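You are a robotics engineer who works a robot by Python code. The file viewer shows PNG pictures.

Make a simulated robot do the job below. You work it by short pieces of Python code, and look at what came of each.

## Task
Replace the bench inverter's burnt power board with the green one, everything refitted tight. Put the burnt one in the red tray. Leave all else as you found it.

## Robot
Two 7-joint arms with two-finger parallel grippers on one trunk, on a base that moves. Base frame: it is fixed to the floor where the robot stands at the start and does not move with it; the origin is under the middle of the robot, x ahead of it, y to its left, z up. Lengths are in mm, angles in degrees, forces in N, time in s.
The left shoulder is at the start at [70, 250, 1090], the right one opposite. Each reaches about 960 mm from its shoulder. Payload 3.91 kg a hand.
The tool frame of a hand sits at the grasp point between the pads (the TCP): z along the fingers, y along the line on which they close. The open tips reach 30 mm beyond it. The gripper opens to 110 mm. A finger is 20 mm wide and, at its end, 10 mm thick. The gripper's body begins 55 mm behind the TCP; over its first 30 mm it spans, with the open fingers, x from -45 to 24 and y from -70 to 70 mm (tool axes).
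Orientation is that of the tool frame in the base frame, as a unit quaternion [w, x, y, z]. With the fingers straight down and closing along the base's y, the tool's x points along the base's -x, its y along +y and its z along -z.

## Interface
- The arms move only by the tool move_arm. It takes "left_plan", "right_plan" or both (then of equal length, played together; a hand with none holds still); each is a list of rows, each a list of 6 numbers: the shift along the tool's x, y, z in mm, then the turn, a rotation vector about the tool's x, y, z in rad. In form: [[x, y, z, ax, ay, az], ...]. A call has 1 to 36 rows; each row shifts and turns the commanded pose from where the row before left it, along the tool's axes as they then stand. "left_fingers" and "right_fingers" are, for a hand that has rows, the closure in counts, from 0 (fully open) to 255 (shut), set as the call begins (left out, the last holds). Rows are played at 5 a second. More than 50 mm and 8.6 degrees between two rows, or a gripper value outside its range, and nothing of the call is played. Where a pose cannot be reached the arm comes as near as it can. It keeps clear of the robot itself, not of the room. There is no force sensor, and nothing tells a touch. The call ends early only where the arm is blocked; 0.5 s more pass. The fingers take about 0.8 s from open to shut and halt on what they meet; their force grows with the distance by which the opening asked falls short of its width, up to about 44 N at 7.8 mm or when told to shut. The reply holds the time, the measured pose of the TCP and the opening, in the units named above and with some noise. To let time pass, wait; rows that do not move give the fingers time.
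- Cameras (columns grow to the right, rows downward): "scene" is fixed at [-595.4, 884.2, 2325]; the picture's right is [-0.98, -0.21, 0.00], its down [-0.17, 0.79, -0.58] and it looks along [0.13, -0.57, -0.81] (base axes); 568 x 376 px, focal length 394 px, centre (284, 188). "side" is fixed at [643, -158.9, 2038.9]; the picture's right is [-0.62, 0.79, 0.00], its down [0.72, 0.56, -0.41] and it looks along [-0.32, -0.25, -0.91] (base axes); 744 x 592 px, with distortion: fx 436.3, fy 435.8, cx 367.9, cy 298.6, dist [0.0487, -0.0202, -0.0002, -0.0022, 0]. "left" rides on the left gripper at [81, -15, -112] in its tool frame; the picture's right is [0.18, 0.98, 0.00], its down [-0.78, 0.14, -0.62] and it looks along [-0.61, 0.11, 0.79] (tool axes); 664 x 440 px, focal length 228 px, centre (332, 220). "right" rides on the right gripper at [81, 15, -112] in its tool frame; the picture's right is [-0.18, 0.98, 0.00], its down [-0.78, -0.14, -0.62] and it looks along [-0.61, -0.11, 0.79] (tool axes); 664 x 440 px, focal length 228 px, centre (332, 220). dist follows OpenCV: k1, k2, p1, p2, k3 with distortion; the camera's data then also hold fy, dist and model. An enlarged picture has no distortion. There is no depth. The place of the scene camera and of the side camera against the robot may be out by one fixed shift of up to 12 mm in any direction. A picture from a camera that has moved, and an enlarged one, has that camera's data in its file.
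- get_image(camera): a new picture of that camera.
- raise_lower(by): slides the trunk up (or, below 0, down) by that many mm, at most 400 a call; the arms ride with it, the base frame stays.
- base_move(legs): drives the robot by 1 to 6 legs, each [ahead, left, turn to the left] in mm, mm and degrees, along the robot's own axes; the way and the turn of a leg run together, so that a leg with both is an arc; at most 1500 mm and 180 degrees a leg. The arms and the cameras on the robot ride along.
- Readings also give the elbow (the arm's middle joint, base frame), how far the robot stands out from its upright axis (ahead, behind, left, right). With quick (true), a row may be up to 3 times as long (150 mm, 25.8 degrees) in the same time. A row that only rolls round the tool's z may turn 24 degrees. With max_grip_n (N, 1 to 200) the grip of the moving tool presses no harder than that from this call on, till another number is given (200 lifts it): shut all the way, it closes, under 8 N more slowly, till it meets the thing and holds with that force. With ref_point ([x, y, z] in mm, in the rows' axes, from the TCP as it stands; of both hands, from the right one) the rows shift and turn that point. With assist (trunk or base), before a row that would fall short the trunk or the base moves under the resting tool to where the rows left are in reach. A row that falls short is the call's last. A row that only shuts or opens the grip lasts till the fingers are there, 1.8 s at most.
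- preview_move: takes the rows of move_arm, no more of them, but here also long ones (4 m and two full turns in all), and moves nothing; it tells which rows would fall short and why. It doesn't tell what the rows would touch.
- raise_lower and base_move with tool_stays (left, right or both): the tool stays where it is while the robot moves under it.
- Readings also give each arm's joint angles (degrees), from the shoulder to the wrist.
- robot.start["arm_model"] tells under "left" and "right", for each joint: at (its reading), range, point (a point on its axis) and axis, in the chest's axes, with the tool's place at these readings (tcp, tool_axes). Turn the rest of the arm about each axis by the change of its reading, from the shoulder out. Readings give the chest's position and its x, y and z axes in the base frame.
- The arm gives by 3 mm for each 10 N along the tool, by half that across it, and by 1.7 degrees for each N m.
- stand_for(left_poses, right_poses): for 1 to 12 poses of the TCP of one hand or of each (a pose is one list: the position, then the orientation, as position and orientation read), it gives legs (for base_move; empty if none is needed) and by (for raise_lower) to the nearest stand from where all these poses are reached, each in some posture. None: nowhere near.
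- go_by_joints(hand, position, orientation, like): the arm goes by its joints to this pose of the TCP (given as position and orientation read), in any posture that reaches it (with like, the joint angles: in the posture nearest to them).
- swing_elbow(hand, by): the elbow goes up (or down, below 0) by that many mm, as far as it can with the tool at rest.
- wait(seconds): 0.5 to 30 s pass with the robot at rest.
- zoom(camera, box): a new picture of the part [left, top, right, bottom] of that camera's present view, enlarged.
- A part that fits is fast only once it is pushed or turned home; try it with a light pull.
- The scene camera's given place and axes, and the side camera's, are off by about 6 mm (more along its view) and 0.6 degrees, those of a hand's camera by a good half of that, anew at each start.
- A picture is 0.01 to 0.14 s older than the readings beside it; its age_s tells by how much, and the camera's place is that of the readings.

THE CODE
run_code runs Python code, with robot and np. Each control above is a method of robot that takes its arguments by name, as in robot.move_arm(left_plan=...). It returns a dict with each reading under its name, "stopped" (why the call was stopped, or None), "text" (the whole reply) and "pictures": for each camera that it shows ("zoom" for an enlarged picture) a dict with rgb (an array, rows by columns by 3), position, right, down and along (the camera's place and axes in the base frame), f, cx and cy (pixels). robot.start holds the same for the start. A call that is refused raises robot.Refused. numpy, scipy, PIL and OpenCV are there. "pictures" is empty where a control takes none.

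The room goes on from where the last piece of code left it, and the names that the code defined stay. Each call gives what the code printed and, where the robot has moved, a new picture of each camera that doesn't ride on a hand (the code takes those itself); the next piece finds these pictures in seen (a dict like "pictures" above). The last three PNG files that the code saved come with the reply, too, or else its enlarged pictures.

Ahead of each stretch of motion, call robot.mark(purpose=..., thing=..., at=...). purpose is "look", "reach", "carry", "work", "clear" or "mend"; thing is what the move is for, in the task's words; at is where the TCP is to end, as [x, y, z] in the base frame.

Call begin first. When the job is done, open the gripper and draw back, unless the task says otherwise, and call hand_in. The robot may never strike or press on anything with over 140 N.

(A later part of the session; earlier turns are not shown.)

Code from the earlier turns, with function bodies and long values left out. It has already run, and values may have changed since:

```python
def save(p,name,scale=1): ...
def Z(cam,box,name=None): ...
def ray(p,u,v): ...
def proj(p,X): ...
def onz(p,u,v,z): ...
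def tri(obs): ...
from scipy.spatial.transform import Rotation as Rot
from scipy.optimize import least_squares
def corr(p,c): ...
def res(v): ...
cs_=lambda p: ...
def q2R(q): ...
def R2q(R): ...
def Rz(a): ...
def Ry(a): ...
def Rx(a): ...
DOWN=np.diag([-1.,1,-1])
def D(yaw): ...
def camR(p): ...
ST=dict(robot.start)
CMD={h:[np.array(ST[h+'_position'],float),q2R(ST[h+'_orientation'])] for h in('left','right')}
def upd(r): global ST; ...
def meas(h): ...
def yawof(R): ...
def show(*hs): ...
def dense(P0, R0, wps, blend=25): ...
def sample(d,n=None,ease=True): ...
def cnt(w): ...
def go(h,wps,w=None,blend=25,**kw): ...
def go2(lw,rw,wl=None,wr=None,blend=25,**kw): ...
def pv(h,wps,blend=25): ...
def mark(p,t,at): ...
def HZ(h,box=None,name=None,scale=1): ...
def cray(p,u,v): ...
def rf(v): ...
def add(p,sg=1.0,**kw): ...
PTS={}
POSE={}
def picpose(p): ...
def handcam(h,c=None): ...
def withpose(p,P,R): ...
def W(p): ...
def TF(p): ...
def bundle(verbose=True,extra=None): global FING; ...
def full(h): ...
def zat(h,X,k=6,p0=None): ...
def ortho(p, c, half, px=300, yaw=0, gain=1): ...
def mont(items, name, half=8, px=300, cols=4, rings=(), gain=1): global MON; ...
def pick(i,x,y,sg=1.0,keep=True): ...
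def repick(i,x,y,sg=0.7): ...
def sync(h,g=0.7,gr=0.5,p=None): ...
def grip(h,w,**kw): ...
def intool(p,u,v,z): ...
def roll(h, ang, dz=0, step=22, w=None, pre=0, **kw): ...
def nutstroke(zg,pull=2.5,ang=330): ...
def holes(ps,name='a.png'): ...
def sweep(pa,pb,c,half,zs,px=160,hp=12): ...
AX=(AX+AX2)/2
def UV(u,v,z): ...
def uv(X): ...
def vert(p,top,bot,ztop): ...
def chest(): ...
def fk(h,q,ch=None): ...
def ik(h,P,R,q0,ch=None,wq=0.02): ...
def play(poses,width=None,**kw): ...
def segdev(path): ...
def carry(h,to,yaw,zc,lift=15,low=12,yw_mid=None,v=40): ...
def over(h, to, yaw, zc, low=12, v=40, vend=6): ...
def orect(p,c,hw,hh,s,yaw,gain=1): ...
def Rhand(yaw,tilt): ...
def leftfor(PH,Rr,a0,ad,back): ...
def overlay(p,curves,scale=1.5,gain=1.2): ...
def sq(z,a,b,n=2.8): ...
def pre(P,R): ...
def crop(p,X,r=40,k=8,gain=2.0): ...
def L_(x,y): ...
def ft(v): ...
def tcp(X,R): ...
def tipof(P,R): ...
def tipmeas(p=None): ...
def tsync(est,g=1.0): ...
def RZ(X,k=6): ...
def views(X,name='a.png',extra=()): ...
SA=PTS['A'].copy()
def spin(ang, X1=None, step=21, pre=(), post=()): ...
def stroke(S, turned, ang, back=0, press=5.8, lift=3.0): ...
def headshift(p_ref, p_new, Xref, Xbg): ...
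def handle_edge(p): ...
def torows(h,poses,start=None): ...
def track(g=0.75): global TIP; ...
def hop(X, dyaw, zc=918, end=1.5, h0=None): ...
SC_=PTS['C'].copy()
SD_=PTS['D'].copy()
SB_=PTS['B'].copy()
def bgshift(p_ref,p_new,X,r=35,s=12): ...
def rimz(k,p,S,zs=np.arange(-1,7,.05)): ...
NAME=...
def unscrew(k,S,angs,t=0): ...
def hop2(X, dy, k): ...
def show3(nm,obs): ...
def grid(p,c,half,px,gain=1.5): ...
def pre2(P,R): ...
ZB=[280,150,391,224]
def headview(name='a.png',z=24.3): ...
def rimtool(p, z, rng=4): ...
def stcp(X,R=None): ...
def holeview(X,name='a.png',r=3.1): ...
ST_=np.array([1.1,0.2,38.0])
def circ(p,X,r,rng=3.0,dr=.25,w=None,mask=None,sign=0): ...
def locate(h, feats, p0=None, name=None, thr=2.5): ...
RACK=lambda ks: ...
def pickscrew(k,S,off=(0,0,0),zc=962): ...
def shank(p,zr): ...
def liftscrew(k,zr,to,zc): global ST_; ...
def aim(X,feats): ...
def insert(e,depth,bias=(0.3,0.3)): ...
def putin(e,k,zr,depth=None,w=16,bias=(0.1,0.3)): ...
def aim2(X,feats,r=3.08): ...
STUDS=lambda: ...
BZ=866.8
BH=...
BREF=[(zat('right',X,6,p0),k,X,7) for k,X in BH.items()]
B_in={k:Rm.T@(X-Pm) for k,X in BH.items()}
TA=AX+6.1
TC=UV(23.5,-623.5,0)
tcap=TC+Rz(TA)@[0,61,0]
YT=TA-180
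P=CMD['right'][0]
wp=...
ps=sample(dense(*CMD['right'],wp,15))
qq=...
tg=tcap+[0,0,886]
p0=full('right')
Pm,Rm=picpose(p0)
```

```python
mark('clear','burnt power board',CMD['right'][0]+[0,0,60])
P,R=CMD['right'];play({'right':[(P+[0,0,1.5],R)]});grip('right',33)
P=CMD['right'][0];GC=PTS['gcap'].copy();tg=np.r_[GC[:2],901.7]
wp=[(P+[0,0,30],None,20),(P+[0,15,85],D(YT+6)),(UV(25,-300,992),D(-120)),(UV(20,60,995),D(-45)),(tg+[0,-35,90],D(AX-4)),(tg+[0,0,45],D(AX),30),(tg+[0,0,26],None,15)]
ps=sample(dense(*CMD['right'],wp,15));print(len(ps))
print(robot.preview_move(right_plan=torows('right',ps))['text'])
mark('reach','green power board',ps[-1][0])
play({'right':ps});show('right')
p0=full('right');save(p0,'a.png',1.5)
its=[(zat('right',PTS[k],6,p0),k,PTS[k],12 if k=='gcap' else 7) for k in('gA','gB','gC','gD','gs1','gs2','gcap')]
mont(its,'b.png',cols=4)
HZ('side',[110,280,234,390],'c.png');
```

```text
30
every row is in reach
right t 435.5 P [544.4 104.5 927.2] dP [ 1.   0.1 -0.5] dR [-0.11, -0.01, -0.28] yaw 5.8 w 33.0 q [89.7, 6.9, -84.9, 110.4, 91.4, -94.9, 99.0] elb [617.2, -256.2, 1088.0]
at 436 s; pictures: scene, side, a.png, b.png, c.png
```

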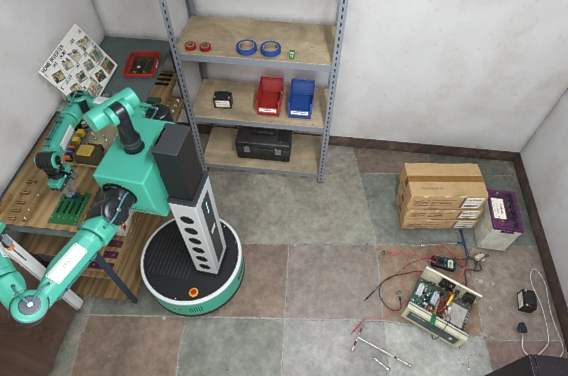

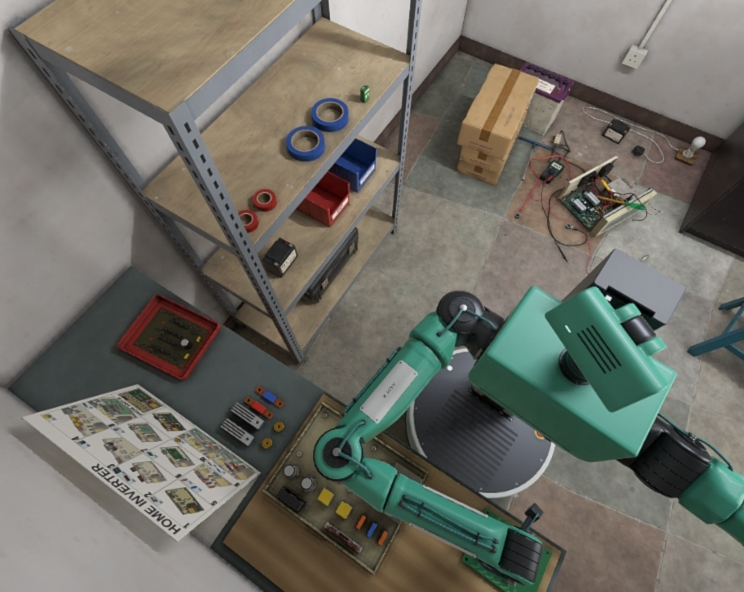

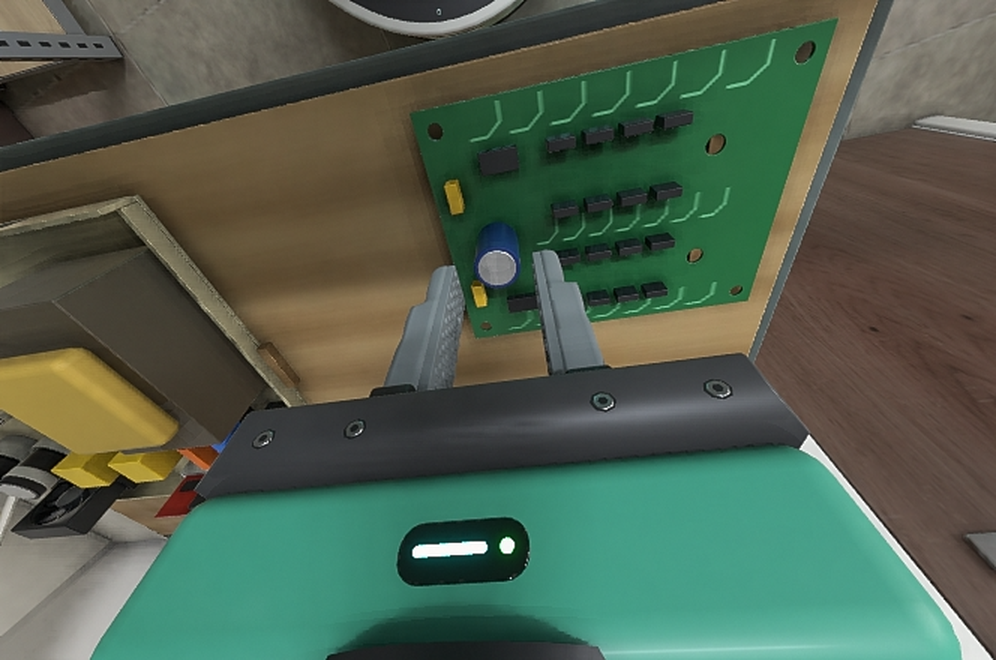

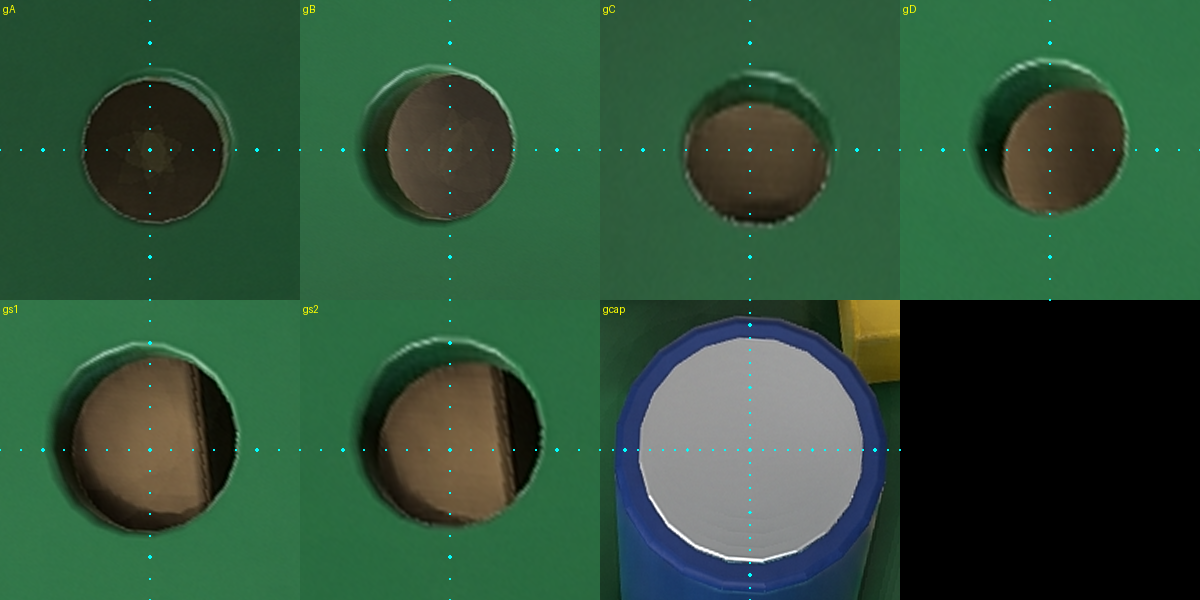

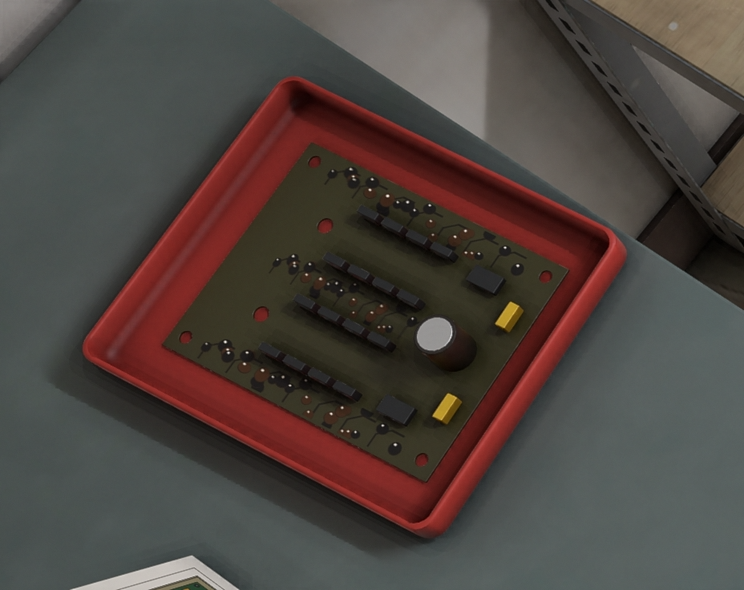

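```python
P,R=CMD['right'];tg=np.r_[GC[:2]-[0.4,0],901.9]
mark('reach','green power board',tg)
go('right',[(tg,None,10)]);grip('right',0);show('right')
BM={'A':([-28.05,-124.2,0],3.6),'B':([-28.05,28.05,0],3.6),'C':([84.15,-124.2,0],3.6),'D':([84.15,28.05,0],3.6),'s1':([0,0,0],4.4),'s2':([56.1,0,0],4.4)}
def boardfit(name=None,T=None):
    # board pose in the tool frame, from its holes
    p0=full('right');t0,R0=T or (np.array([28.05,106.1,41.6]),DOWN.copy());obs=[];its=[]
    for k,(X,r) in BM.items():
        Xt=t0+R0@X;u,v=proj(TF(p0),Xt);p=HZ('right',[np.clip(u-55,0,553),np.clip(v-37,0,366),np.clip(u-55,0,553)+111,np.clip(v-37,0,366)+74])
        c,sc=circ(p,Xt,r,rng=2.4,w=TF(p),dr=.2);obs.append((p,np.array(X,float),proj(TF(p),c)))
        Pm,Rm=POSE.get(('right',p0['t'])) or picpose(p0);its.append((p,k,Pm+Rm@c,7))
    def f(v):
        R=Rot.from_rotvec(v[3:]).as_matrix()@R0
        return np.concatenate([proj(TF(p),t0+v[:3]+R@X)-q for p,X,q in obs]+[v[3:5]/0.01])
    s=least_squares(f,np.zeros(6),loss='soft_l1')
    if name: mont(its,name,px=200,cols=6,rings=(3.6,4.4),gain=1.3)
    print('board',t0+s.x[:3],np.degrees(s.x[3:]).round(2).tolist(),'res',s.fun[:-2])
    return t0+s.x[:3],Rot.from_rotvec(s.x[3:]).as_matrix()@R0
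TB=boardfit('a.png')
```

```text
right t 437.6 P [544.  104.7 901.9] dP [ 1.   0.3 -0. ] dR [-0.23, 0.1, -0.28] yaw 5.8 w 21.0 q [87.6, 6.9, -87.0, 110.5, 88.7, -93.5, 98.9] elb [616.6, -261.3, 1072.3]
board [ 28.8 106.1  41.3] [-0.16, 0.01, -0.48] res [-0.3 -0.6  0.1 -0.2  1.3  0.2 -0.1 -0.3 -0.5  0.7  0.2  0.3]
at 438 s; pictures: scene, side, a.png
```

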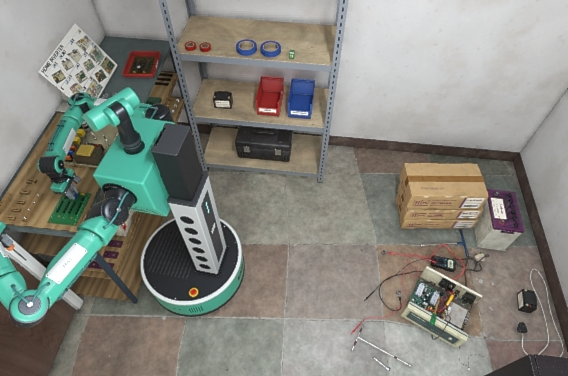

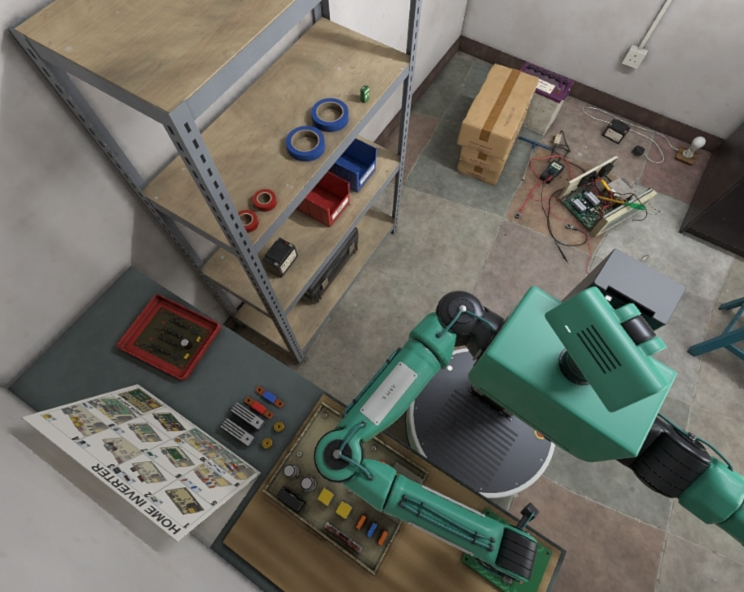

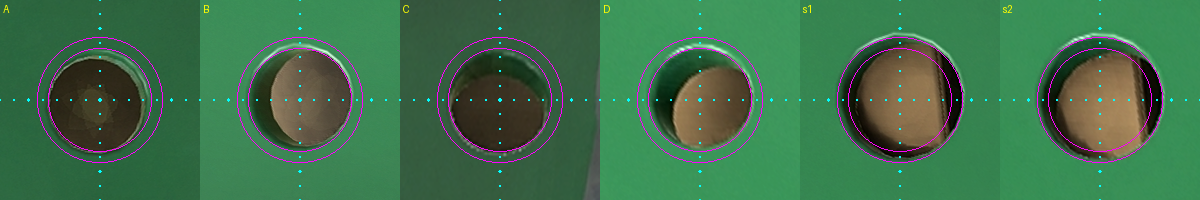

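```python
BO=(PTS['sr']+PTS['sb']-Rz(AX)@[56.1,0,0])/2
def handfor(z,TB):
    R=D(yawof(Rz(AX)@TB[1].T));return np.r_[BO[:2],z]-R@TB[0],R
tg,Rt=handfor(912.5,TB);print(tg,yawof(Rt))
P,R=CMD['right']
wp=[(P+[0,0,12],None,8),(P+[0,0,75],None,30),(P+[5,-25,100],None),(tg*[1,1,0]+[-4,35,1002],Rt),(tg*[1,1,0]+[0,0,985],Rt,30),(tg+[0,0,12],None,18),(tg,None,6)]
ps=sample(dense(P,R,wp,12))
print(np.array([uv(a+b@TB[0]) for a,b in ps]))
mark('carry','green power board',tg)
play({'right':ps});show('right')
TB=boardfit('a.png',TB);p0=full('right');save(p0,'b.png',1.5)
```

```text
[ 616.9 -350.2  953.8] 5.648023636179123
[[-26.  459.6 864.8]
 [-26.  459.6 872.4]
 [-26.  459.6 900.4]
 [-26.  459.1 929. ]
 [-24.  437.1 956.5]
 [-21.7 399.8 960.6]
 [-19.5 361.8 960.6]
 [-17.3 323.8 960.6]
 [-15.  285.8 960.6]
 [-12.8 247.8 960.6]
 [-10.6 209.7 960.6]
 [ -8.3 171.7 960.6]
 [ -6.1 133.7 960.6]
 [ -3.9  95.7 960.7]
 [ -1.6  57.6 960.7]
 [ -0.3  24.3 955.4]
 [ -0.1   1.9 940.5]
 [ -0.1  -0.  924.2]
 [ -0.1  -0.  918.5]
 [ -0.1  -0.  914.2]
 [ -0.1  -0.  912.5]]
right t 443.4 P [ 617.6 -349.3  953.5] dP [ 0.7  0.9 -0.3] dR [-0.23, 0.1, -0.26] yaw 5.4 w 21.0 q [87.6, 72.9, -78.0, 120.5, 94.2, -98.8, 43.7] elb [361.2, -614.5, 1089.8]
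board [ 28.7 106.   41.4] [-0.17, 0.1, -0.02] res [-0.9  0.  -0.3  0.8  0.8 -0.4 -0.1  0.1  0.8 -2.5  0.1  0.5]
at 443 s; pictures: scene, side, a.png, b.png
```

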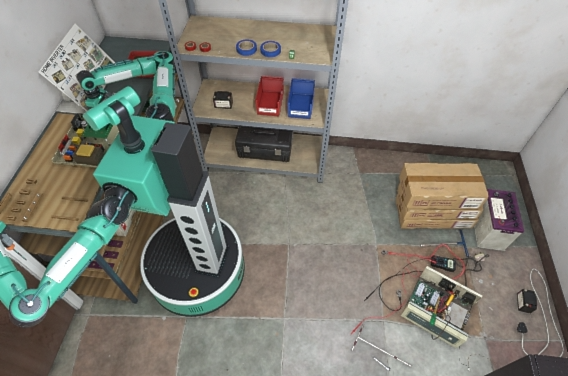

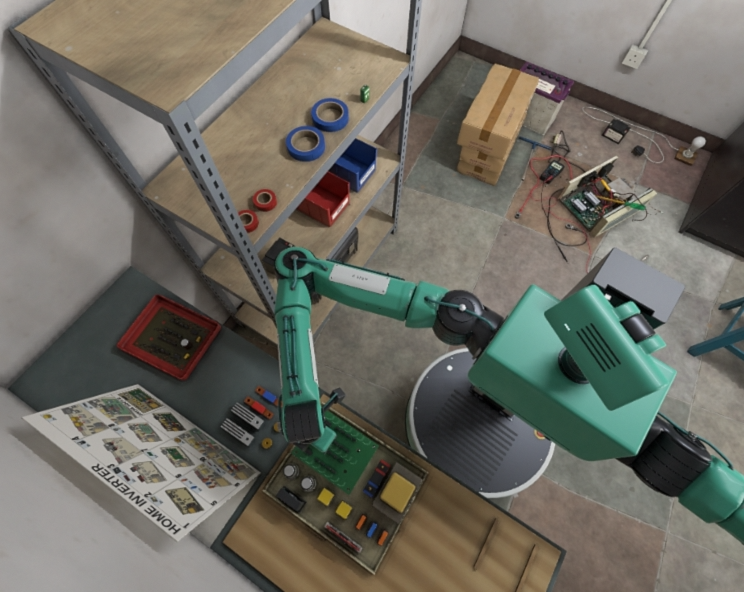

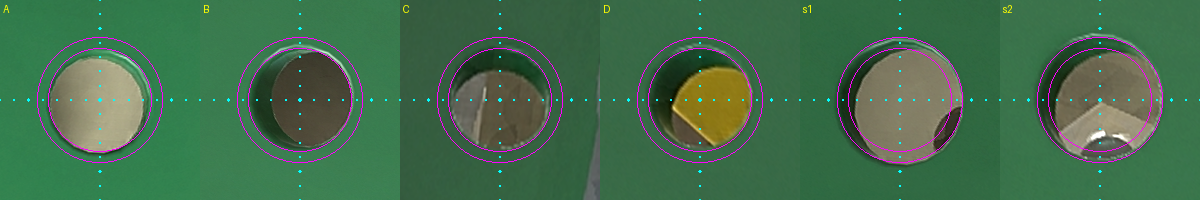

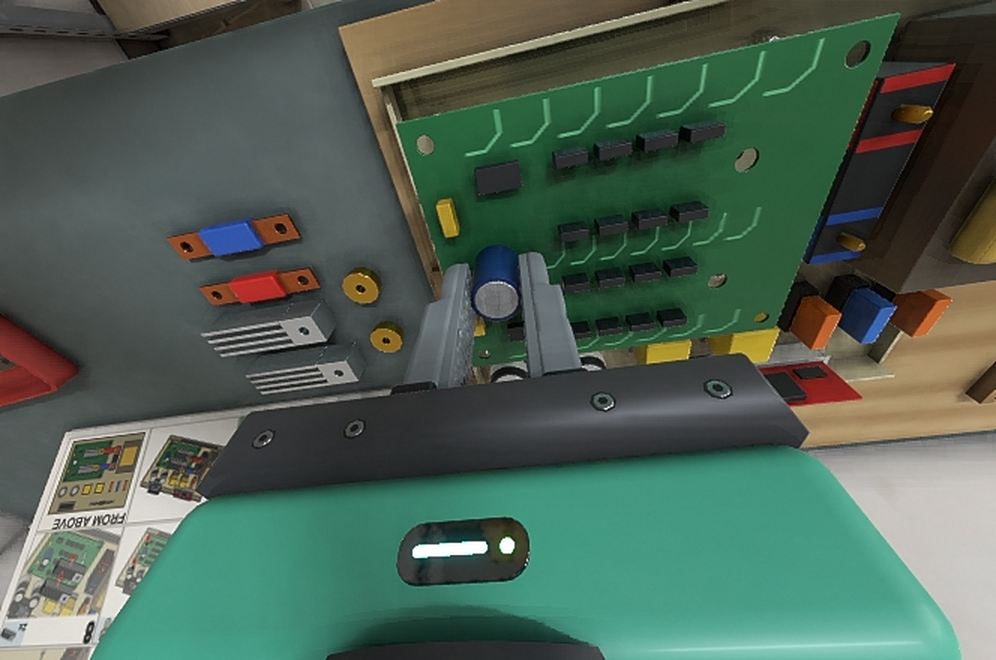

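```python
Pm,Rm=locate('right',[('pr',PTS['pr'],1.5,0),('pb',PTS['pb'],1.5,0)],p0,'a.png')
def boardoff(Pm,Rm):
    for k,K in(('s1',PTS['sr']),('s2',PTS['sb']),('A',SA),('C',SC_)): print(k,Pm+Rm@(TB[0]+TB[1]@BM[k][0])-K)
boardoff(Pm,Rm)
mont([(zat('right',PTS[k],6,p0),k,PTS[k],7) for k in('sr','sb')],'b.png',rings=(2,3),gain=1.5)
```

```text
loc ['pr', 'pb'] [ 0.5 -0.1 -0.3] [-0.0, -0.07, 0.06] res [-0.4, -0.1, 0.6, 0.2]
s1 [0.9 0.3 6.3]
s2 [1.  0.1 6.1]
A [ 0.2  0.5 40.3]
C [ 0.4 -0.1 40. ]
at 443 s; pictures: a.png, b.png
```

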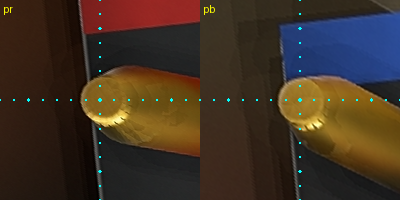

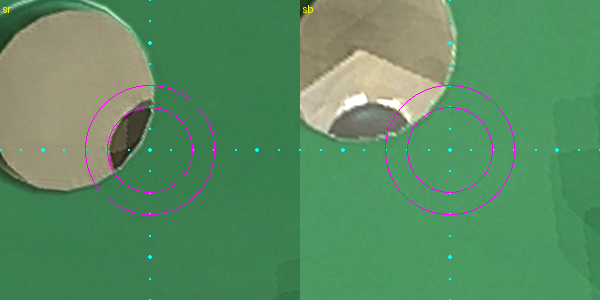

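```python
P,R=CMD['right'];R1_=Rz(0.3)@R;P1=P+[-0.3,-0.2,0]
mark('carry','green power board',P1-[0,0,45])
go('right',[(P1-[0,0,2],R1_,2),(P1-[0,0,10],None,3),(P1-[0,0,38],None,8)],blend=0);show('right')
p0=full('right');Pm,Rm=locate('right',STUDS(),p0,'b.png');TB=boardfit('a.png',TB);boardoff(Pm,Rm)
```

```text
right t 445.5 P [ 617.6 -350.3  915.7] dP [ 1.   0.1 -0.1] dR [-0.23, 0.1, -0.22] yaw 5.7 w 21.0 q [83.5, 73.5, -79.8, 121.1, 90.3, -94.6, 42.9] elb [354.8, -611.7, 1078.1]
loc ['sr', 'sb'] [ 0.  -0.4 -0.4] [-0.0, -0.04, 0.06] res [-0.3, -0.1, 0.4, 0.1]
board [ 28.7 105.9  41.3] [-0.06, -0.16, 0.02] res [-0.1 -0.3  0.3  0.7 -0.4  0.2 23.9 -4.8 -0.6  0.3 -0.2 -0.1]
s1 [ -0.1  -0.7 -32.4]
s2 [ -0.2  -0.5 -32.5]
A [-0.  -0.7  1.6]
C [ 0.1 -0.4  1.6]
at 446 s; pictures: scene, side, b.png, a.png
```

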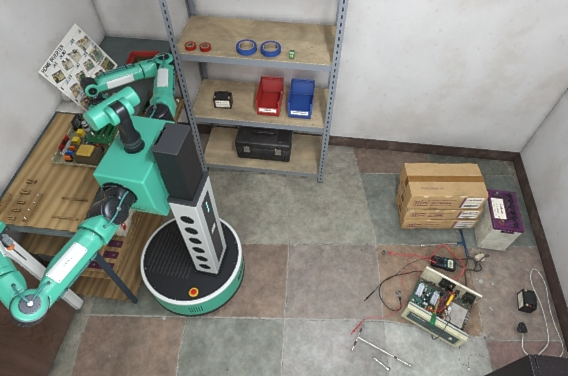

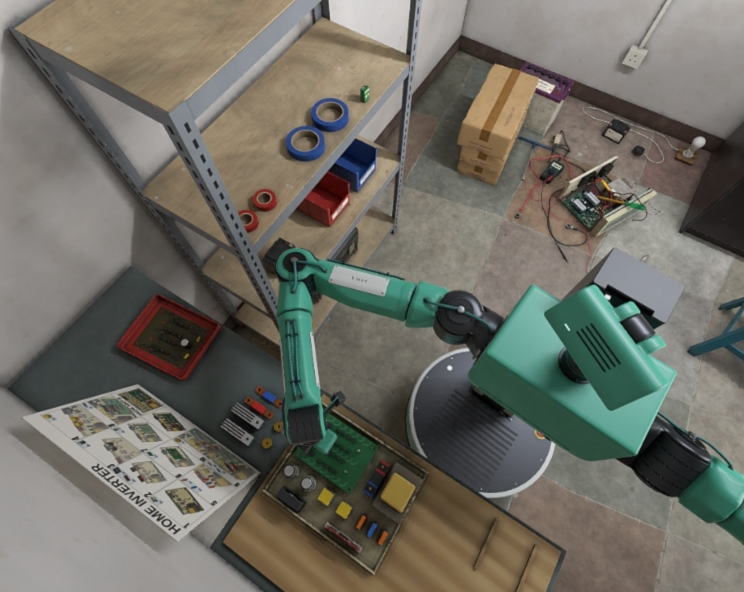

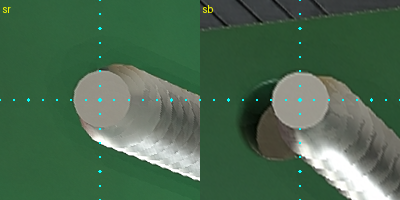

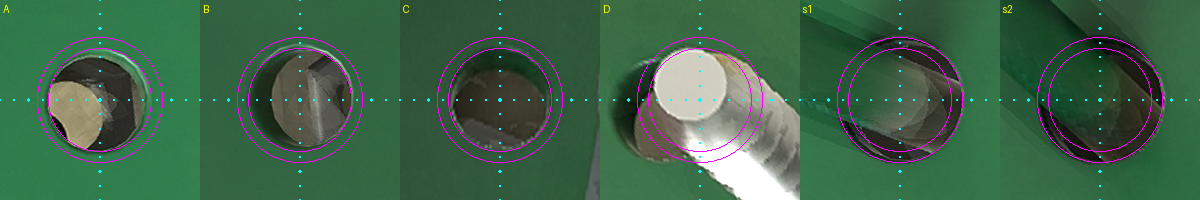

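```python
P,R=CMD['right'];P1=P+[0.1,0.7,0]
go('right',[(P1-[0,0,2],None,2),(P1-[0,0,8.2],None,3)],blend=0);show('right')
p0=full('right');Pm,Rm=locate('right',STUDS(),p0);TB=boardfit(None,TB);boardoff(Pm,Rm)
its=[(zat('right',X,6,p0),k,X,7) for k,X in BH.items()];mont(BREF+its,'a.png',px=200,cols=6,gain=1.6)
```

```text
right t 446.6 P [ 616.1 -348.7  909.7] dP [-0.6  1.   2.1] dR [-0.12, 0.11, -0.22] yaw 5.7 w 21.0 q [82.8, 73.4, -80.0, 121.2, 89.8, -93.8, 43.0] elb [354.8, -615.9, 1079.1]
loc ['sr', 'sb'] [ 0.9  0.5 -0.7] [-0.0, -0.03, 0.05] res [-0.3, 0.0, 0.4, -0.0]
board [ 28.7 106.2  41.5] [0.19, -0.1, 0.12] res [-0.1  0.2 -0.   0.8 -1.3 -0.2  1.3 -0.5  0.3 -0.3 -0.2 -0.3]
s1 [ -0.6   1.1 -38.7]
s2 [ -0.6   1.1 -38.7]
A [-0.9  1.2 -4.7]
C [-0.7  1.  -4.6]
at 448 s; pictures: scene, side, a.png
```

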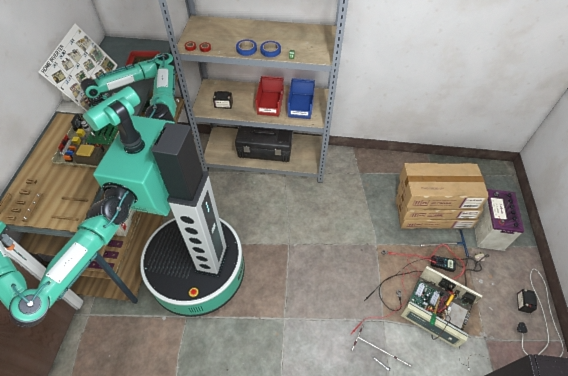

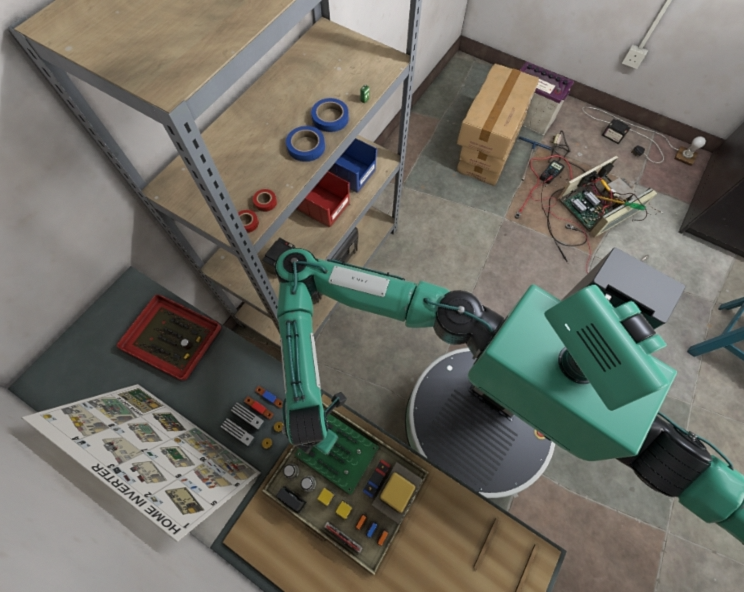

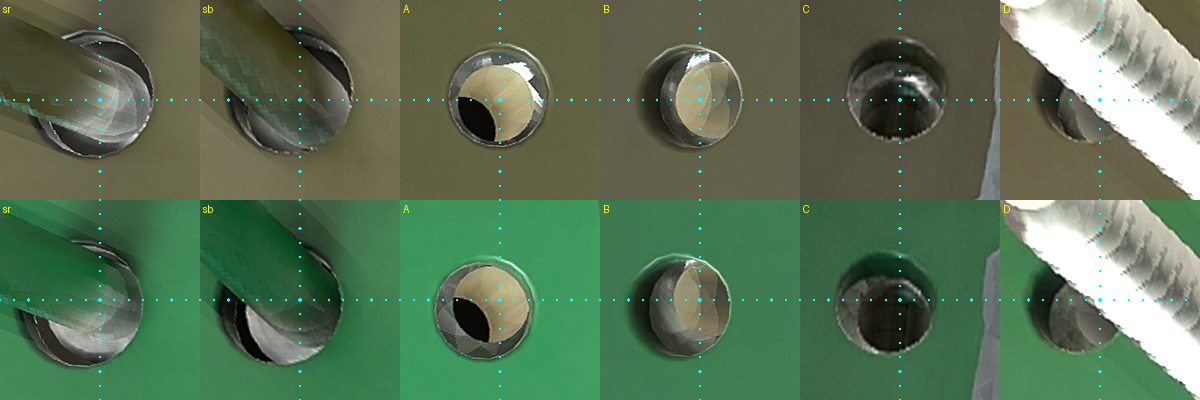

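```python
P,R=CMD['right']
mark('work','green power board',P+[0.6,-0.6,1.4])
play({'right':[(P+[0.4,-0.4,1.2],R),(P+[0.5,-0.5,1.4],R)]});show('right')
p0=full('right');Pm,Rm=locate('right',STUDS(),p0);TB=boardfit(None,TB);boardoff(Pm,Rm)
its=[(zat('right',X,6,p0),k,X,7) for k,X in BH.items()];mont(BREF+its,'a.png',px=200,cols=6,gain=1.6)
```

```text
right t 448.9 P [ 618.  -349.   908.2] dP [ 0.8  1.2 -0.8] dR [-0.01, 0.11, -0.1] yaw 5.8 w 21.0 q [82.8, 73.4, -80.0, 121.0, 89.8, -93.8, 42.8] elb [358.8, -612.3, 1078.1]
loc ['sr', 'sb'] [ 0.2 -0.2 -0.2] [-0.0, -0.03, 0.03] res [-0.2, -0.1, 0.2, 0.1]
board [ 28.8 106.   41.3] [-0.04, 0.11, -0.13] res [ -0.2  -0.5  -0.    0.2   0.    0.1  18.3 -15.2  -0.    0.7  -0.7   0.4]
s1 [  0.3   0.  -38.4]
s2 [  0.3   0.3 -38.4]
A [ 0.6  0.1 -4.5]
C [ 0.7  0.4 -4.6]
at 450 s; pictures: scene, side, a.png
```

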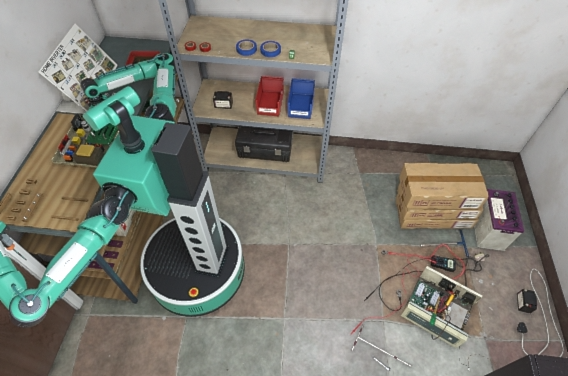

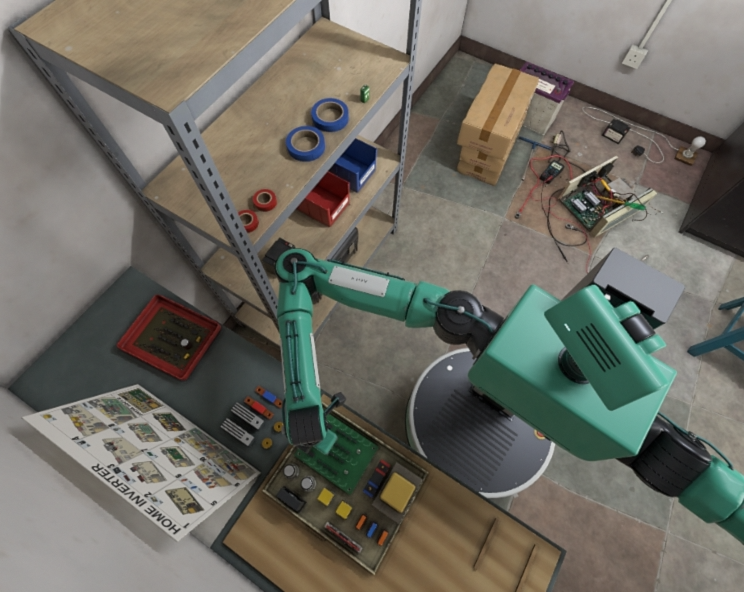

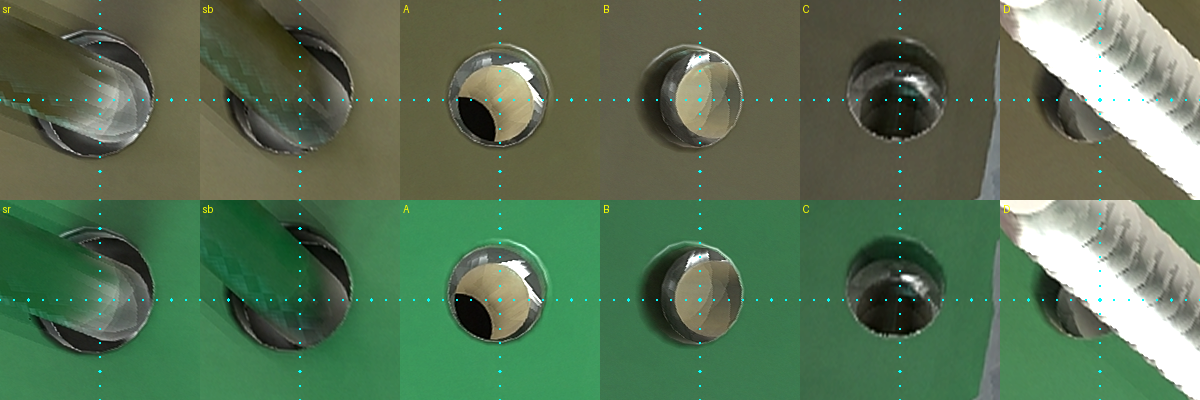

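```python
mark('clear','green power board',CMD['right'][0]+[0,0,60])
grip('right',30)
p0=full('right');Pm,Rm=locate('right',STUDS(),p0)
its=[(zat('right',X,6,p0),k,X,7) for k,X in BH.items()];mont(BREF+its,'c.png',px=200,cols=6,gain=1.6)
def rackpick(kk,k,zc=985,off=(-0.8,-0.9,0),lift=12,w=None):
    tg=np.r_[PTS[kk][:2],892.6]+off;P=CMD['right'][0]
    mark('reach',NAME[k],tg)
    ps=sample(dense(*CMD['right'],[(P+[0,0,lift],None,12)]+over('right',tg,AX,zc,low=12,v=45,vend=5),10))
    if w is None: play({'right':ps})
    else: play({'right':ps[:5]});play({'right':ps[5:]},{'right':w})
    show('right')
    p=headview('a.png',25.3);r=rimtool(p,25.3);print(picpose(p)[0]-PTS[kk],r);return r[0]
r_=rackpick('k1','A',lift=25)
```

```text
loc ['sr', 'sb'] [ 0.1  0.  -0.4] [-0.0, -0.05, 0.06] res [-0.3, -0.1, 0.4, 0.1]
right t 456.1 P [708.5 135.9 892. ] dP [ 0.9  1.  -0.6] dR [-0.21, -0.36, -0.28] yaw 5.8 w 29.9 q [87.7, 2.3, -87.8, 80.5, 86.9, -91.6, 73.5] elb [618.0, -223.4, 1072.7]
[-0.3 -0.2 30.5] (array([-0.3,  0.8, 25.3]), 12.8)
at 456 s; pictures: scene, side, c.png, a.png
```

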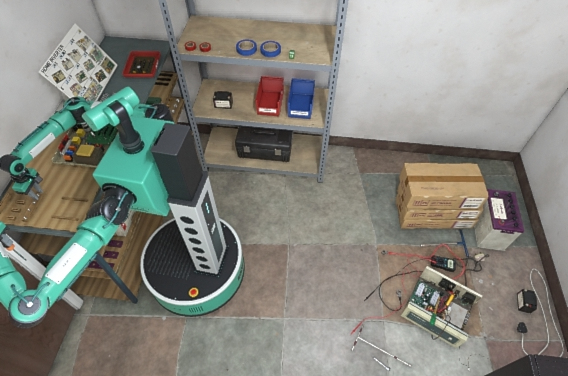

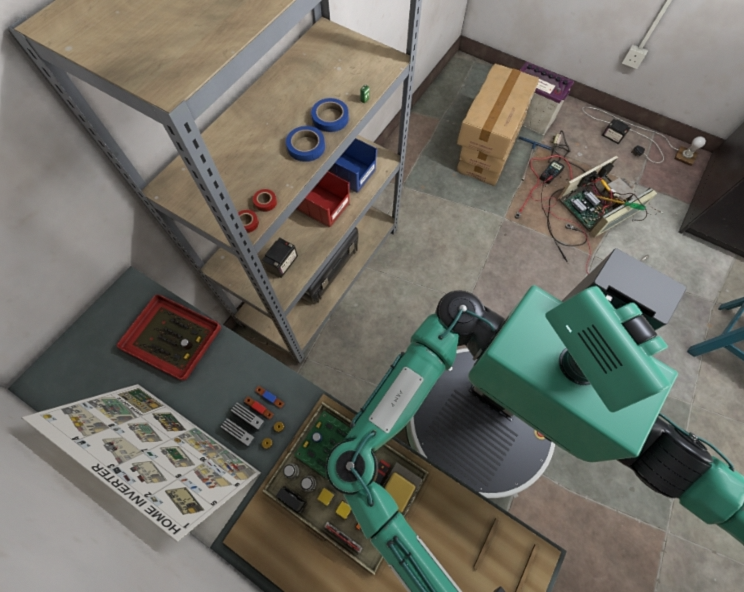

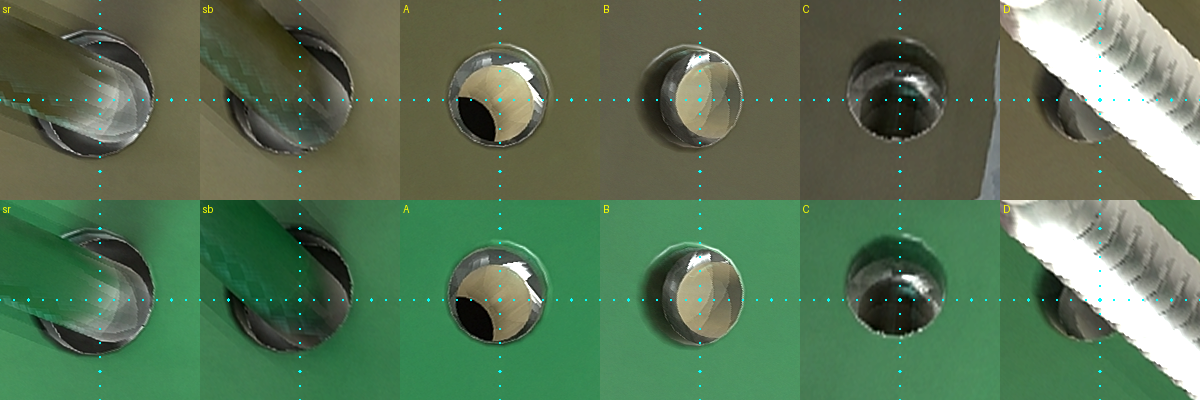

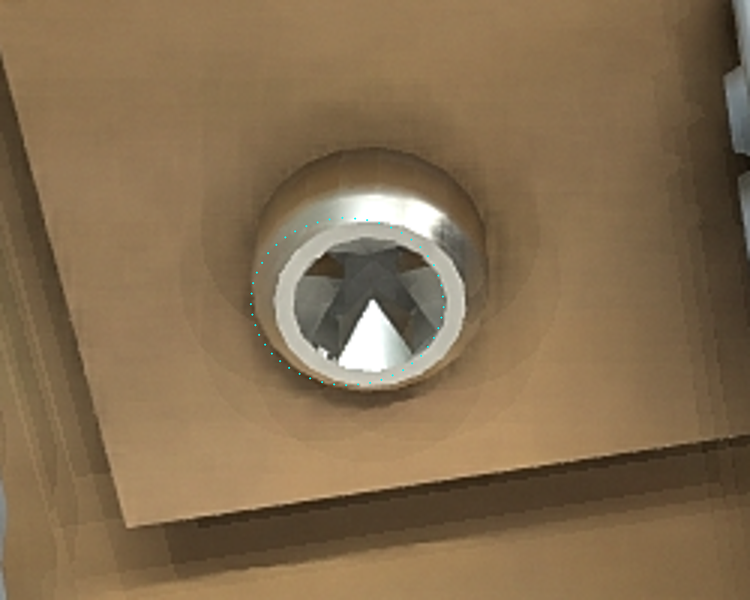

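```python
BZ=867.3
HO={k:np.r_[S[:2],BZ] for k,S in zip('ABCD',(SA,SB_,SC_,SD_))}
liftscrew('A',25.5,HO['A']+[-0.3,-0.7,4],988)
def aim3(k):
    X=HO[k];Pm,Rm=locate('right',STUDS())
    p=HZ('right',ZB);c,sc=circ(p,X,3.55,rng=1.8,mask=lambda t:np.cos(t-np.radians(AX))<-0.2,dr=.2);print('board hole',c-X,round(sc,1))
    e=Pm+Rm@ST_-X;print('offset',e);holeview(X,r=3.55);return e
e=aim3('A')
```

```text
w 7.8
right t 463.2 P [ 562.2 -375.   910.7] dP [-1.2 -0.2 -0.8] dR [-0.12, 0.11, -0.16] yaw 6.0 w 7.7 q [81.4, 82.7, -78.9, 128.7, 90.6, -92.8, 41.3] elb [294.7, -630.8, 1084.2]
rim [ 0.2  0.2 25.5] [ 0.2  0.2 25.5] shank [ 0.1  0.3 40.2] 12.0
loc ['sr'] [ 0.3 -0.2  0.1] [0.0, -0.0, -0.01] res [-0.0, 0.0]
board hole [ 1.8 -1.6  0. ] 7.9
offset [-1.4 -1.   4.2]
at 463 s; pictures: scene, side, a.png
```

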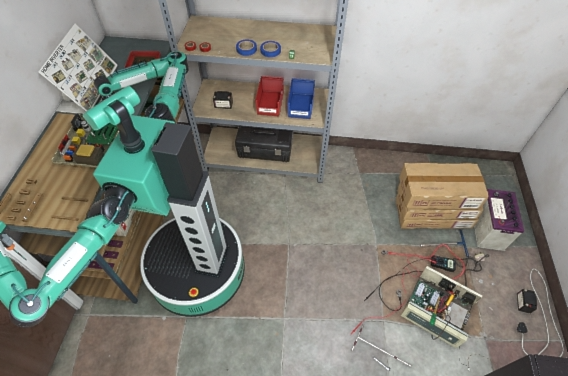

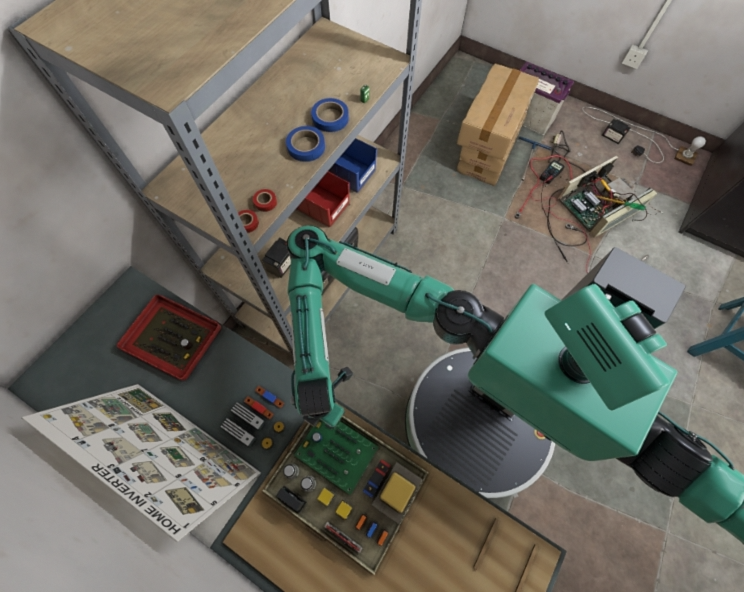

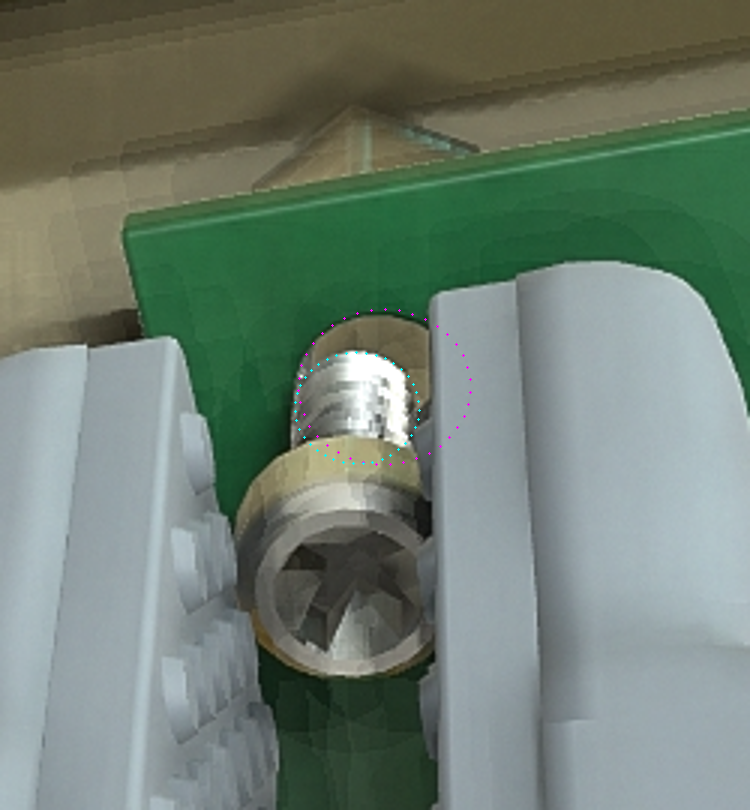

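```python
P,R=CMD['right'];d=np.array([-e[0],-e[1],0])
play({'right':[(P+d*.8-[0,0,1],R),(P+d*.85-[0,0,2.5],R),(P+d*.85-[0,0,4],R)]});show('right')
e=aim3('A')
```

```text
right t 464.2 P [ 565.  -372.1  909.3] dP [0.5 1.9 1.8] dR [-0.23, -0.01, -0.16] yaw 6.0 w 7.7 q [81.1, 82.3, -79.0, 128.5, 90.2, -92.5, 41.5] elb [297.8, -630.0, 1082.7]
loc ['sr'] [-0.2 -1.  -1.4] [-0.02, 0.0, 0.0] res [-0.0, -0.0]
board hole [ 2.1 -0.1  0. ] 7.5
offset [0.9 0.9 0.8]
at 465 s; pictures: scene, side, a.png
```

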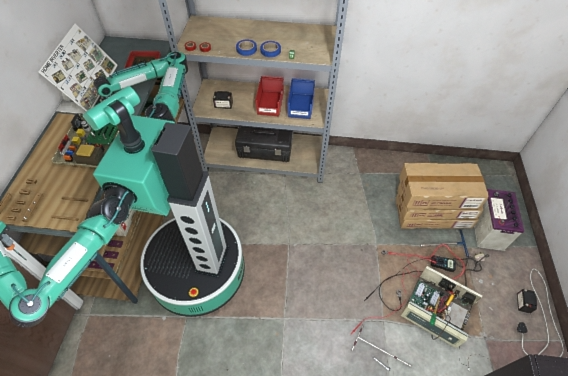

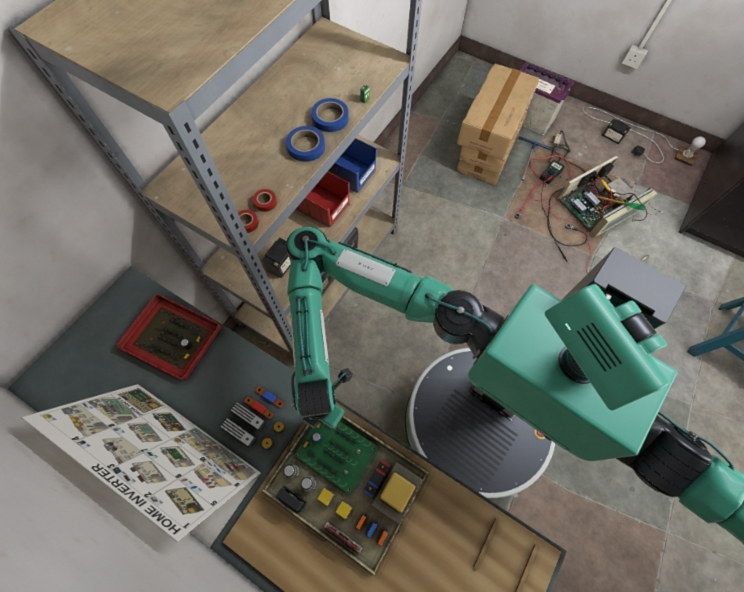

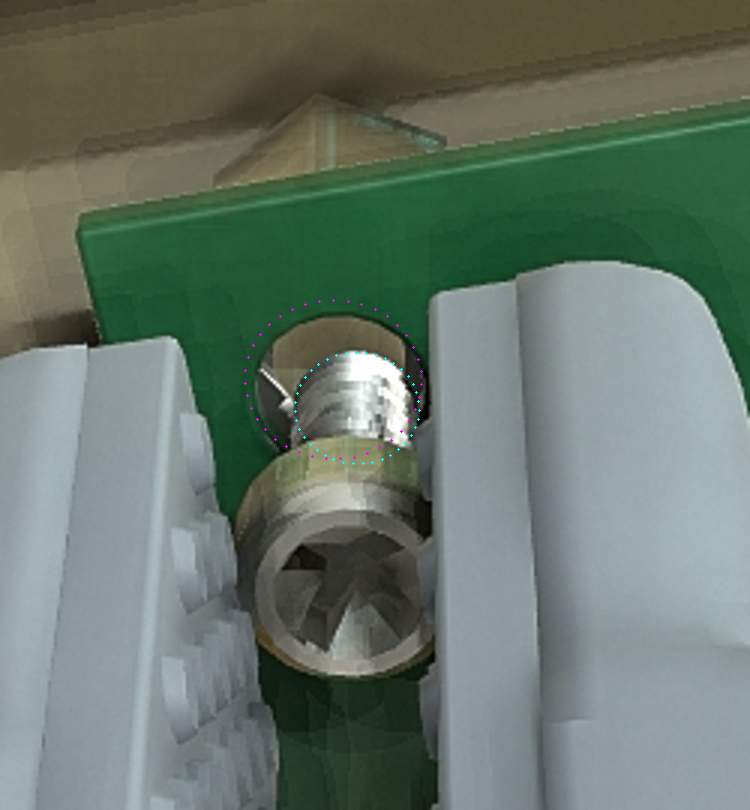

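```python
P,R=CMD['right'];d=np.array([-0.3,-0.4,0])
play({'right':[(P+d-[0,0,1.2],R),(P+d-[0,0,3],R),(P+d-[0,0,5.5],R),(P+d-[0,0,8.3],R)]});show('right')
e=aim3('A');print(rimtool(HZ('right',ZB),25.5))
```

```text
right t 468.8 P [ 563.2 -373.6  907.9] dP [-1.   0.8  8.7] dR [-0.11, -0.12, -0.28] yaw 5.8 w 7.8 q [80.7, 82.4, -79.0, 128.4, 89.9, -92.1, 41.2] elb [297.6, -629.5, 1080.5]
loc ['sr'] [ 0.3 -0.7 -0.5] [-0.01, 0.0, -0.01] res [-0.0, -0.0]
board hole [ 0.4 -0.5  0. ] 7.7
offset [-0.3 -0.  -0. ]
(array([-0.1,  0. , 25.5]), 6.9)
at 470 s; pictures: scene, side, a.png
```

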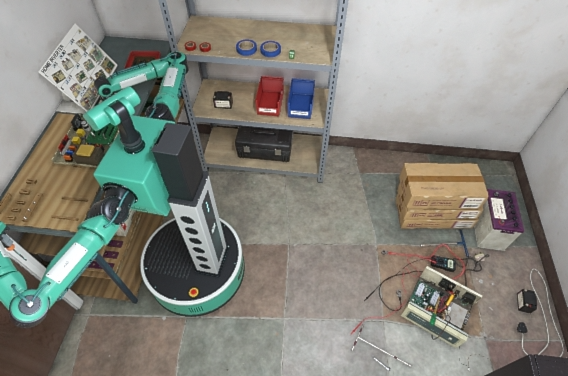

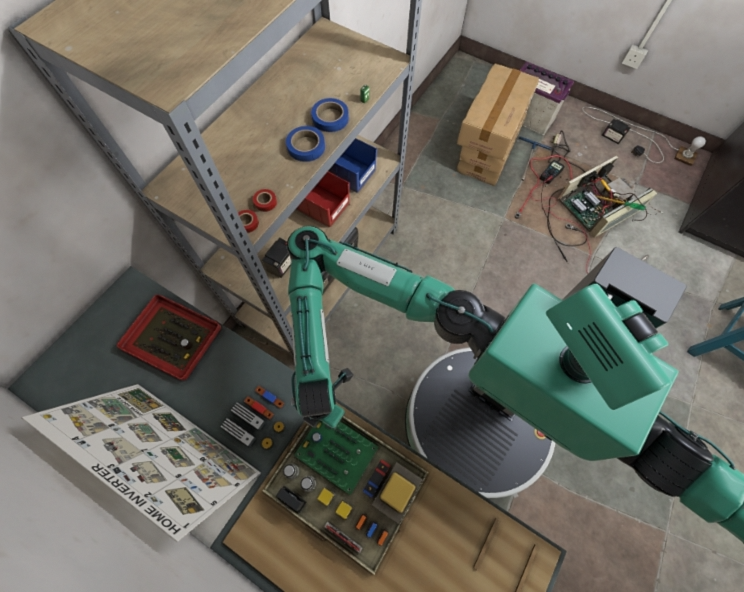

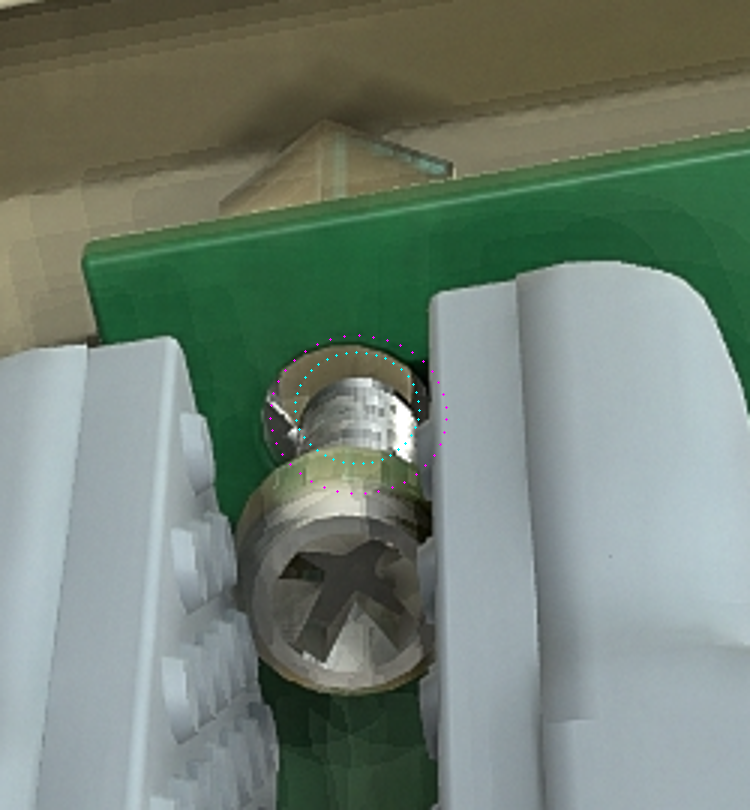

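```python
P,R=CMD['right']
mark('mend',NAME['A'],P+[0,0,10.5])
play({'right':[(P+[0,0,5],R),(P+[0,0,9],R),(P+[0,0,10.8],R)]});show('right')
p=HZ('right',ZB);rim,c,sc=shank(p,25.3);print(rim,c,sc);ST_=c
e=aim3('A')
p0=full('right');its=[(zat('right',X,6,p0),k,X,7) for k,X in BH.items() if k in('sr','B')];mont(its,'b.png',px=200,cols=6,gain=1.6)
```

```text
right t 470.7 P [ 563.8 -374.2  910.2] dP [-0.4  0.2  0.2] dR [-0.12, 0.11, -0.16] yaw 6.0 w 7.7 q [80.9, 82.4, -78.6, 128.5, 90.5, -92.7, 41.4] elb [295.0, -631.2, 1085.4]
[-0.1  0.2 25.3] [-0.9  0.3 40. ] 10.2
loc ['sr'] [ 0.  -0.4 -0.3] [-0.01, 0.0, -0.0] res [-0.0, -0.0]
board hole [ 0.6 -0.4  0. ] 7.4
offset [ 0.8 -0.1  3.2]
at 471 s; pictures: scene, side, a.png, b.png
```

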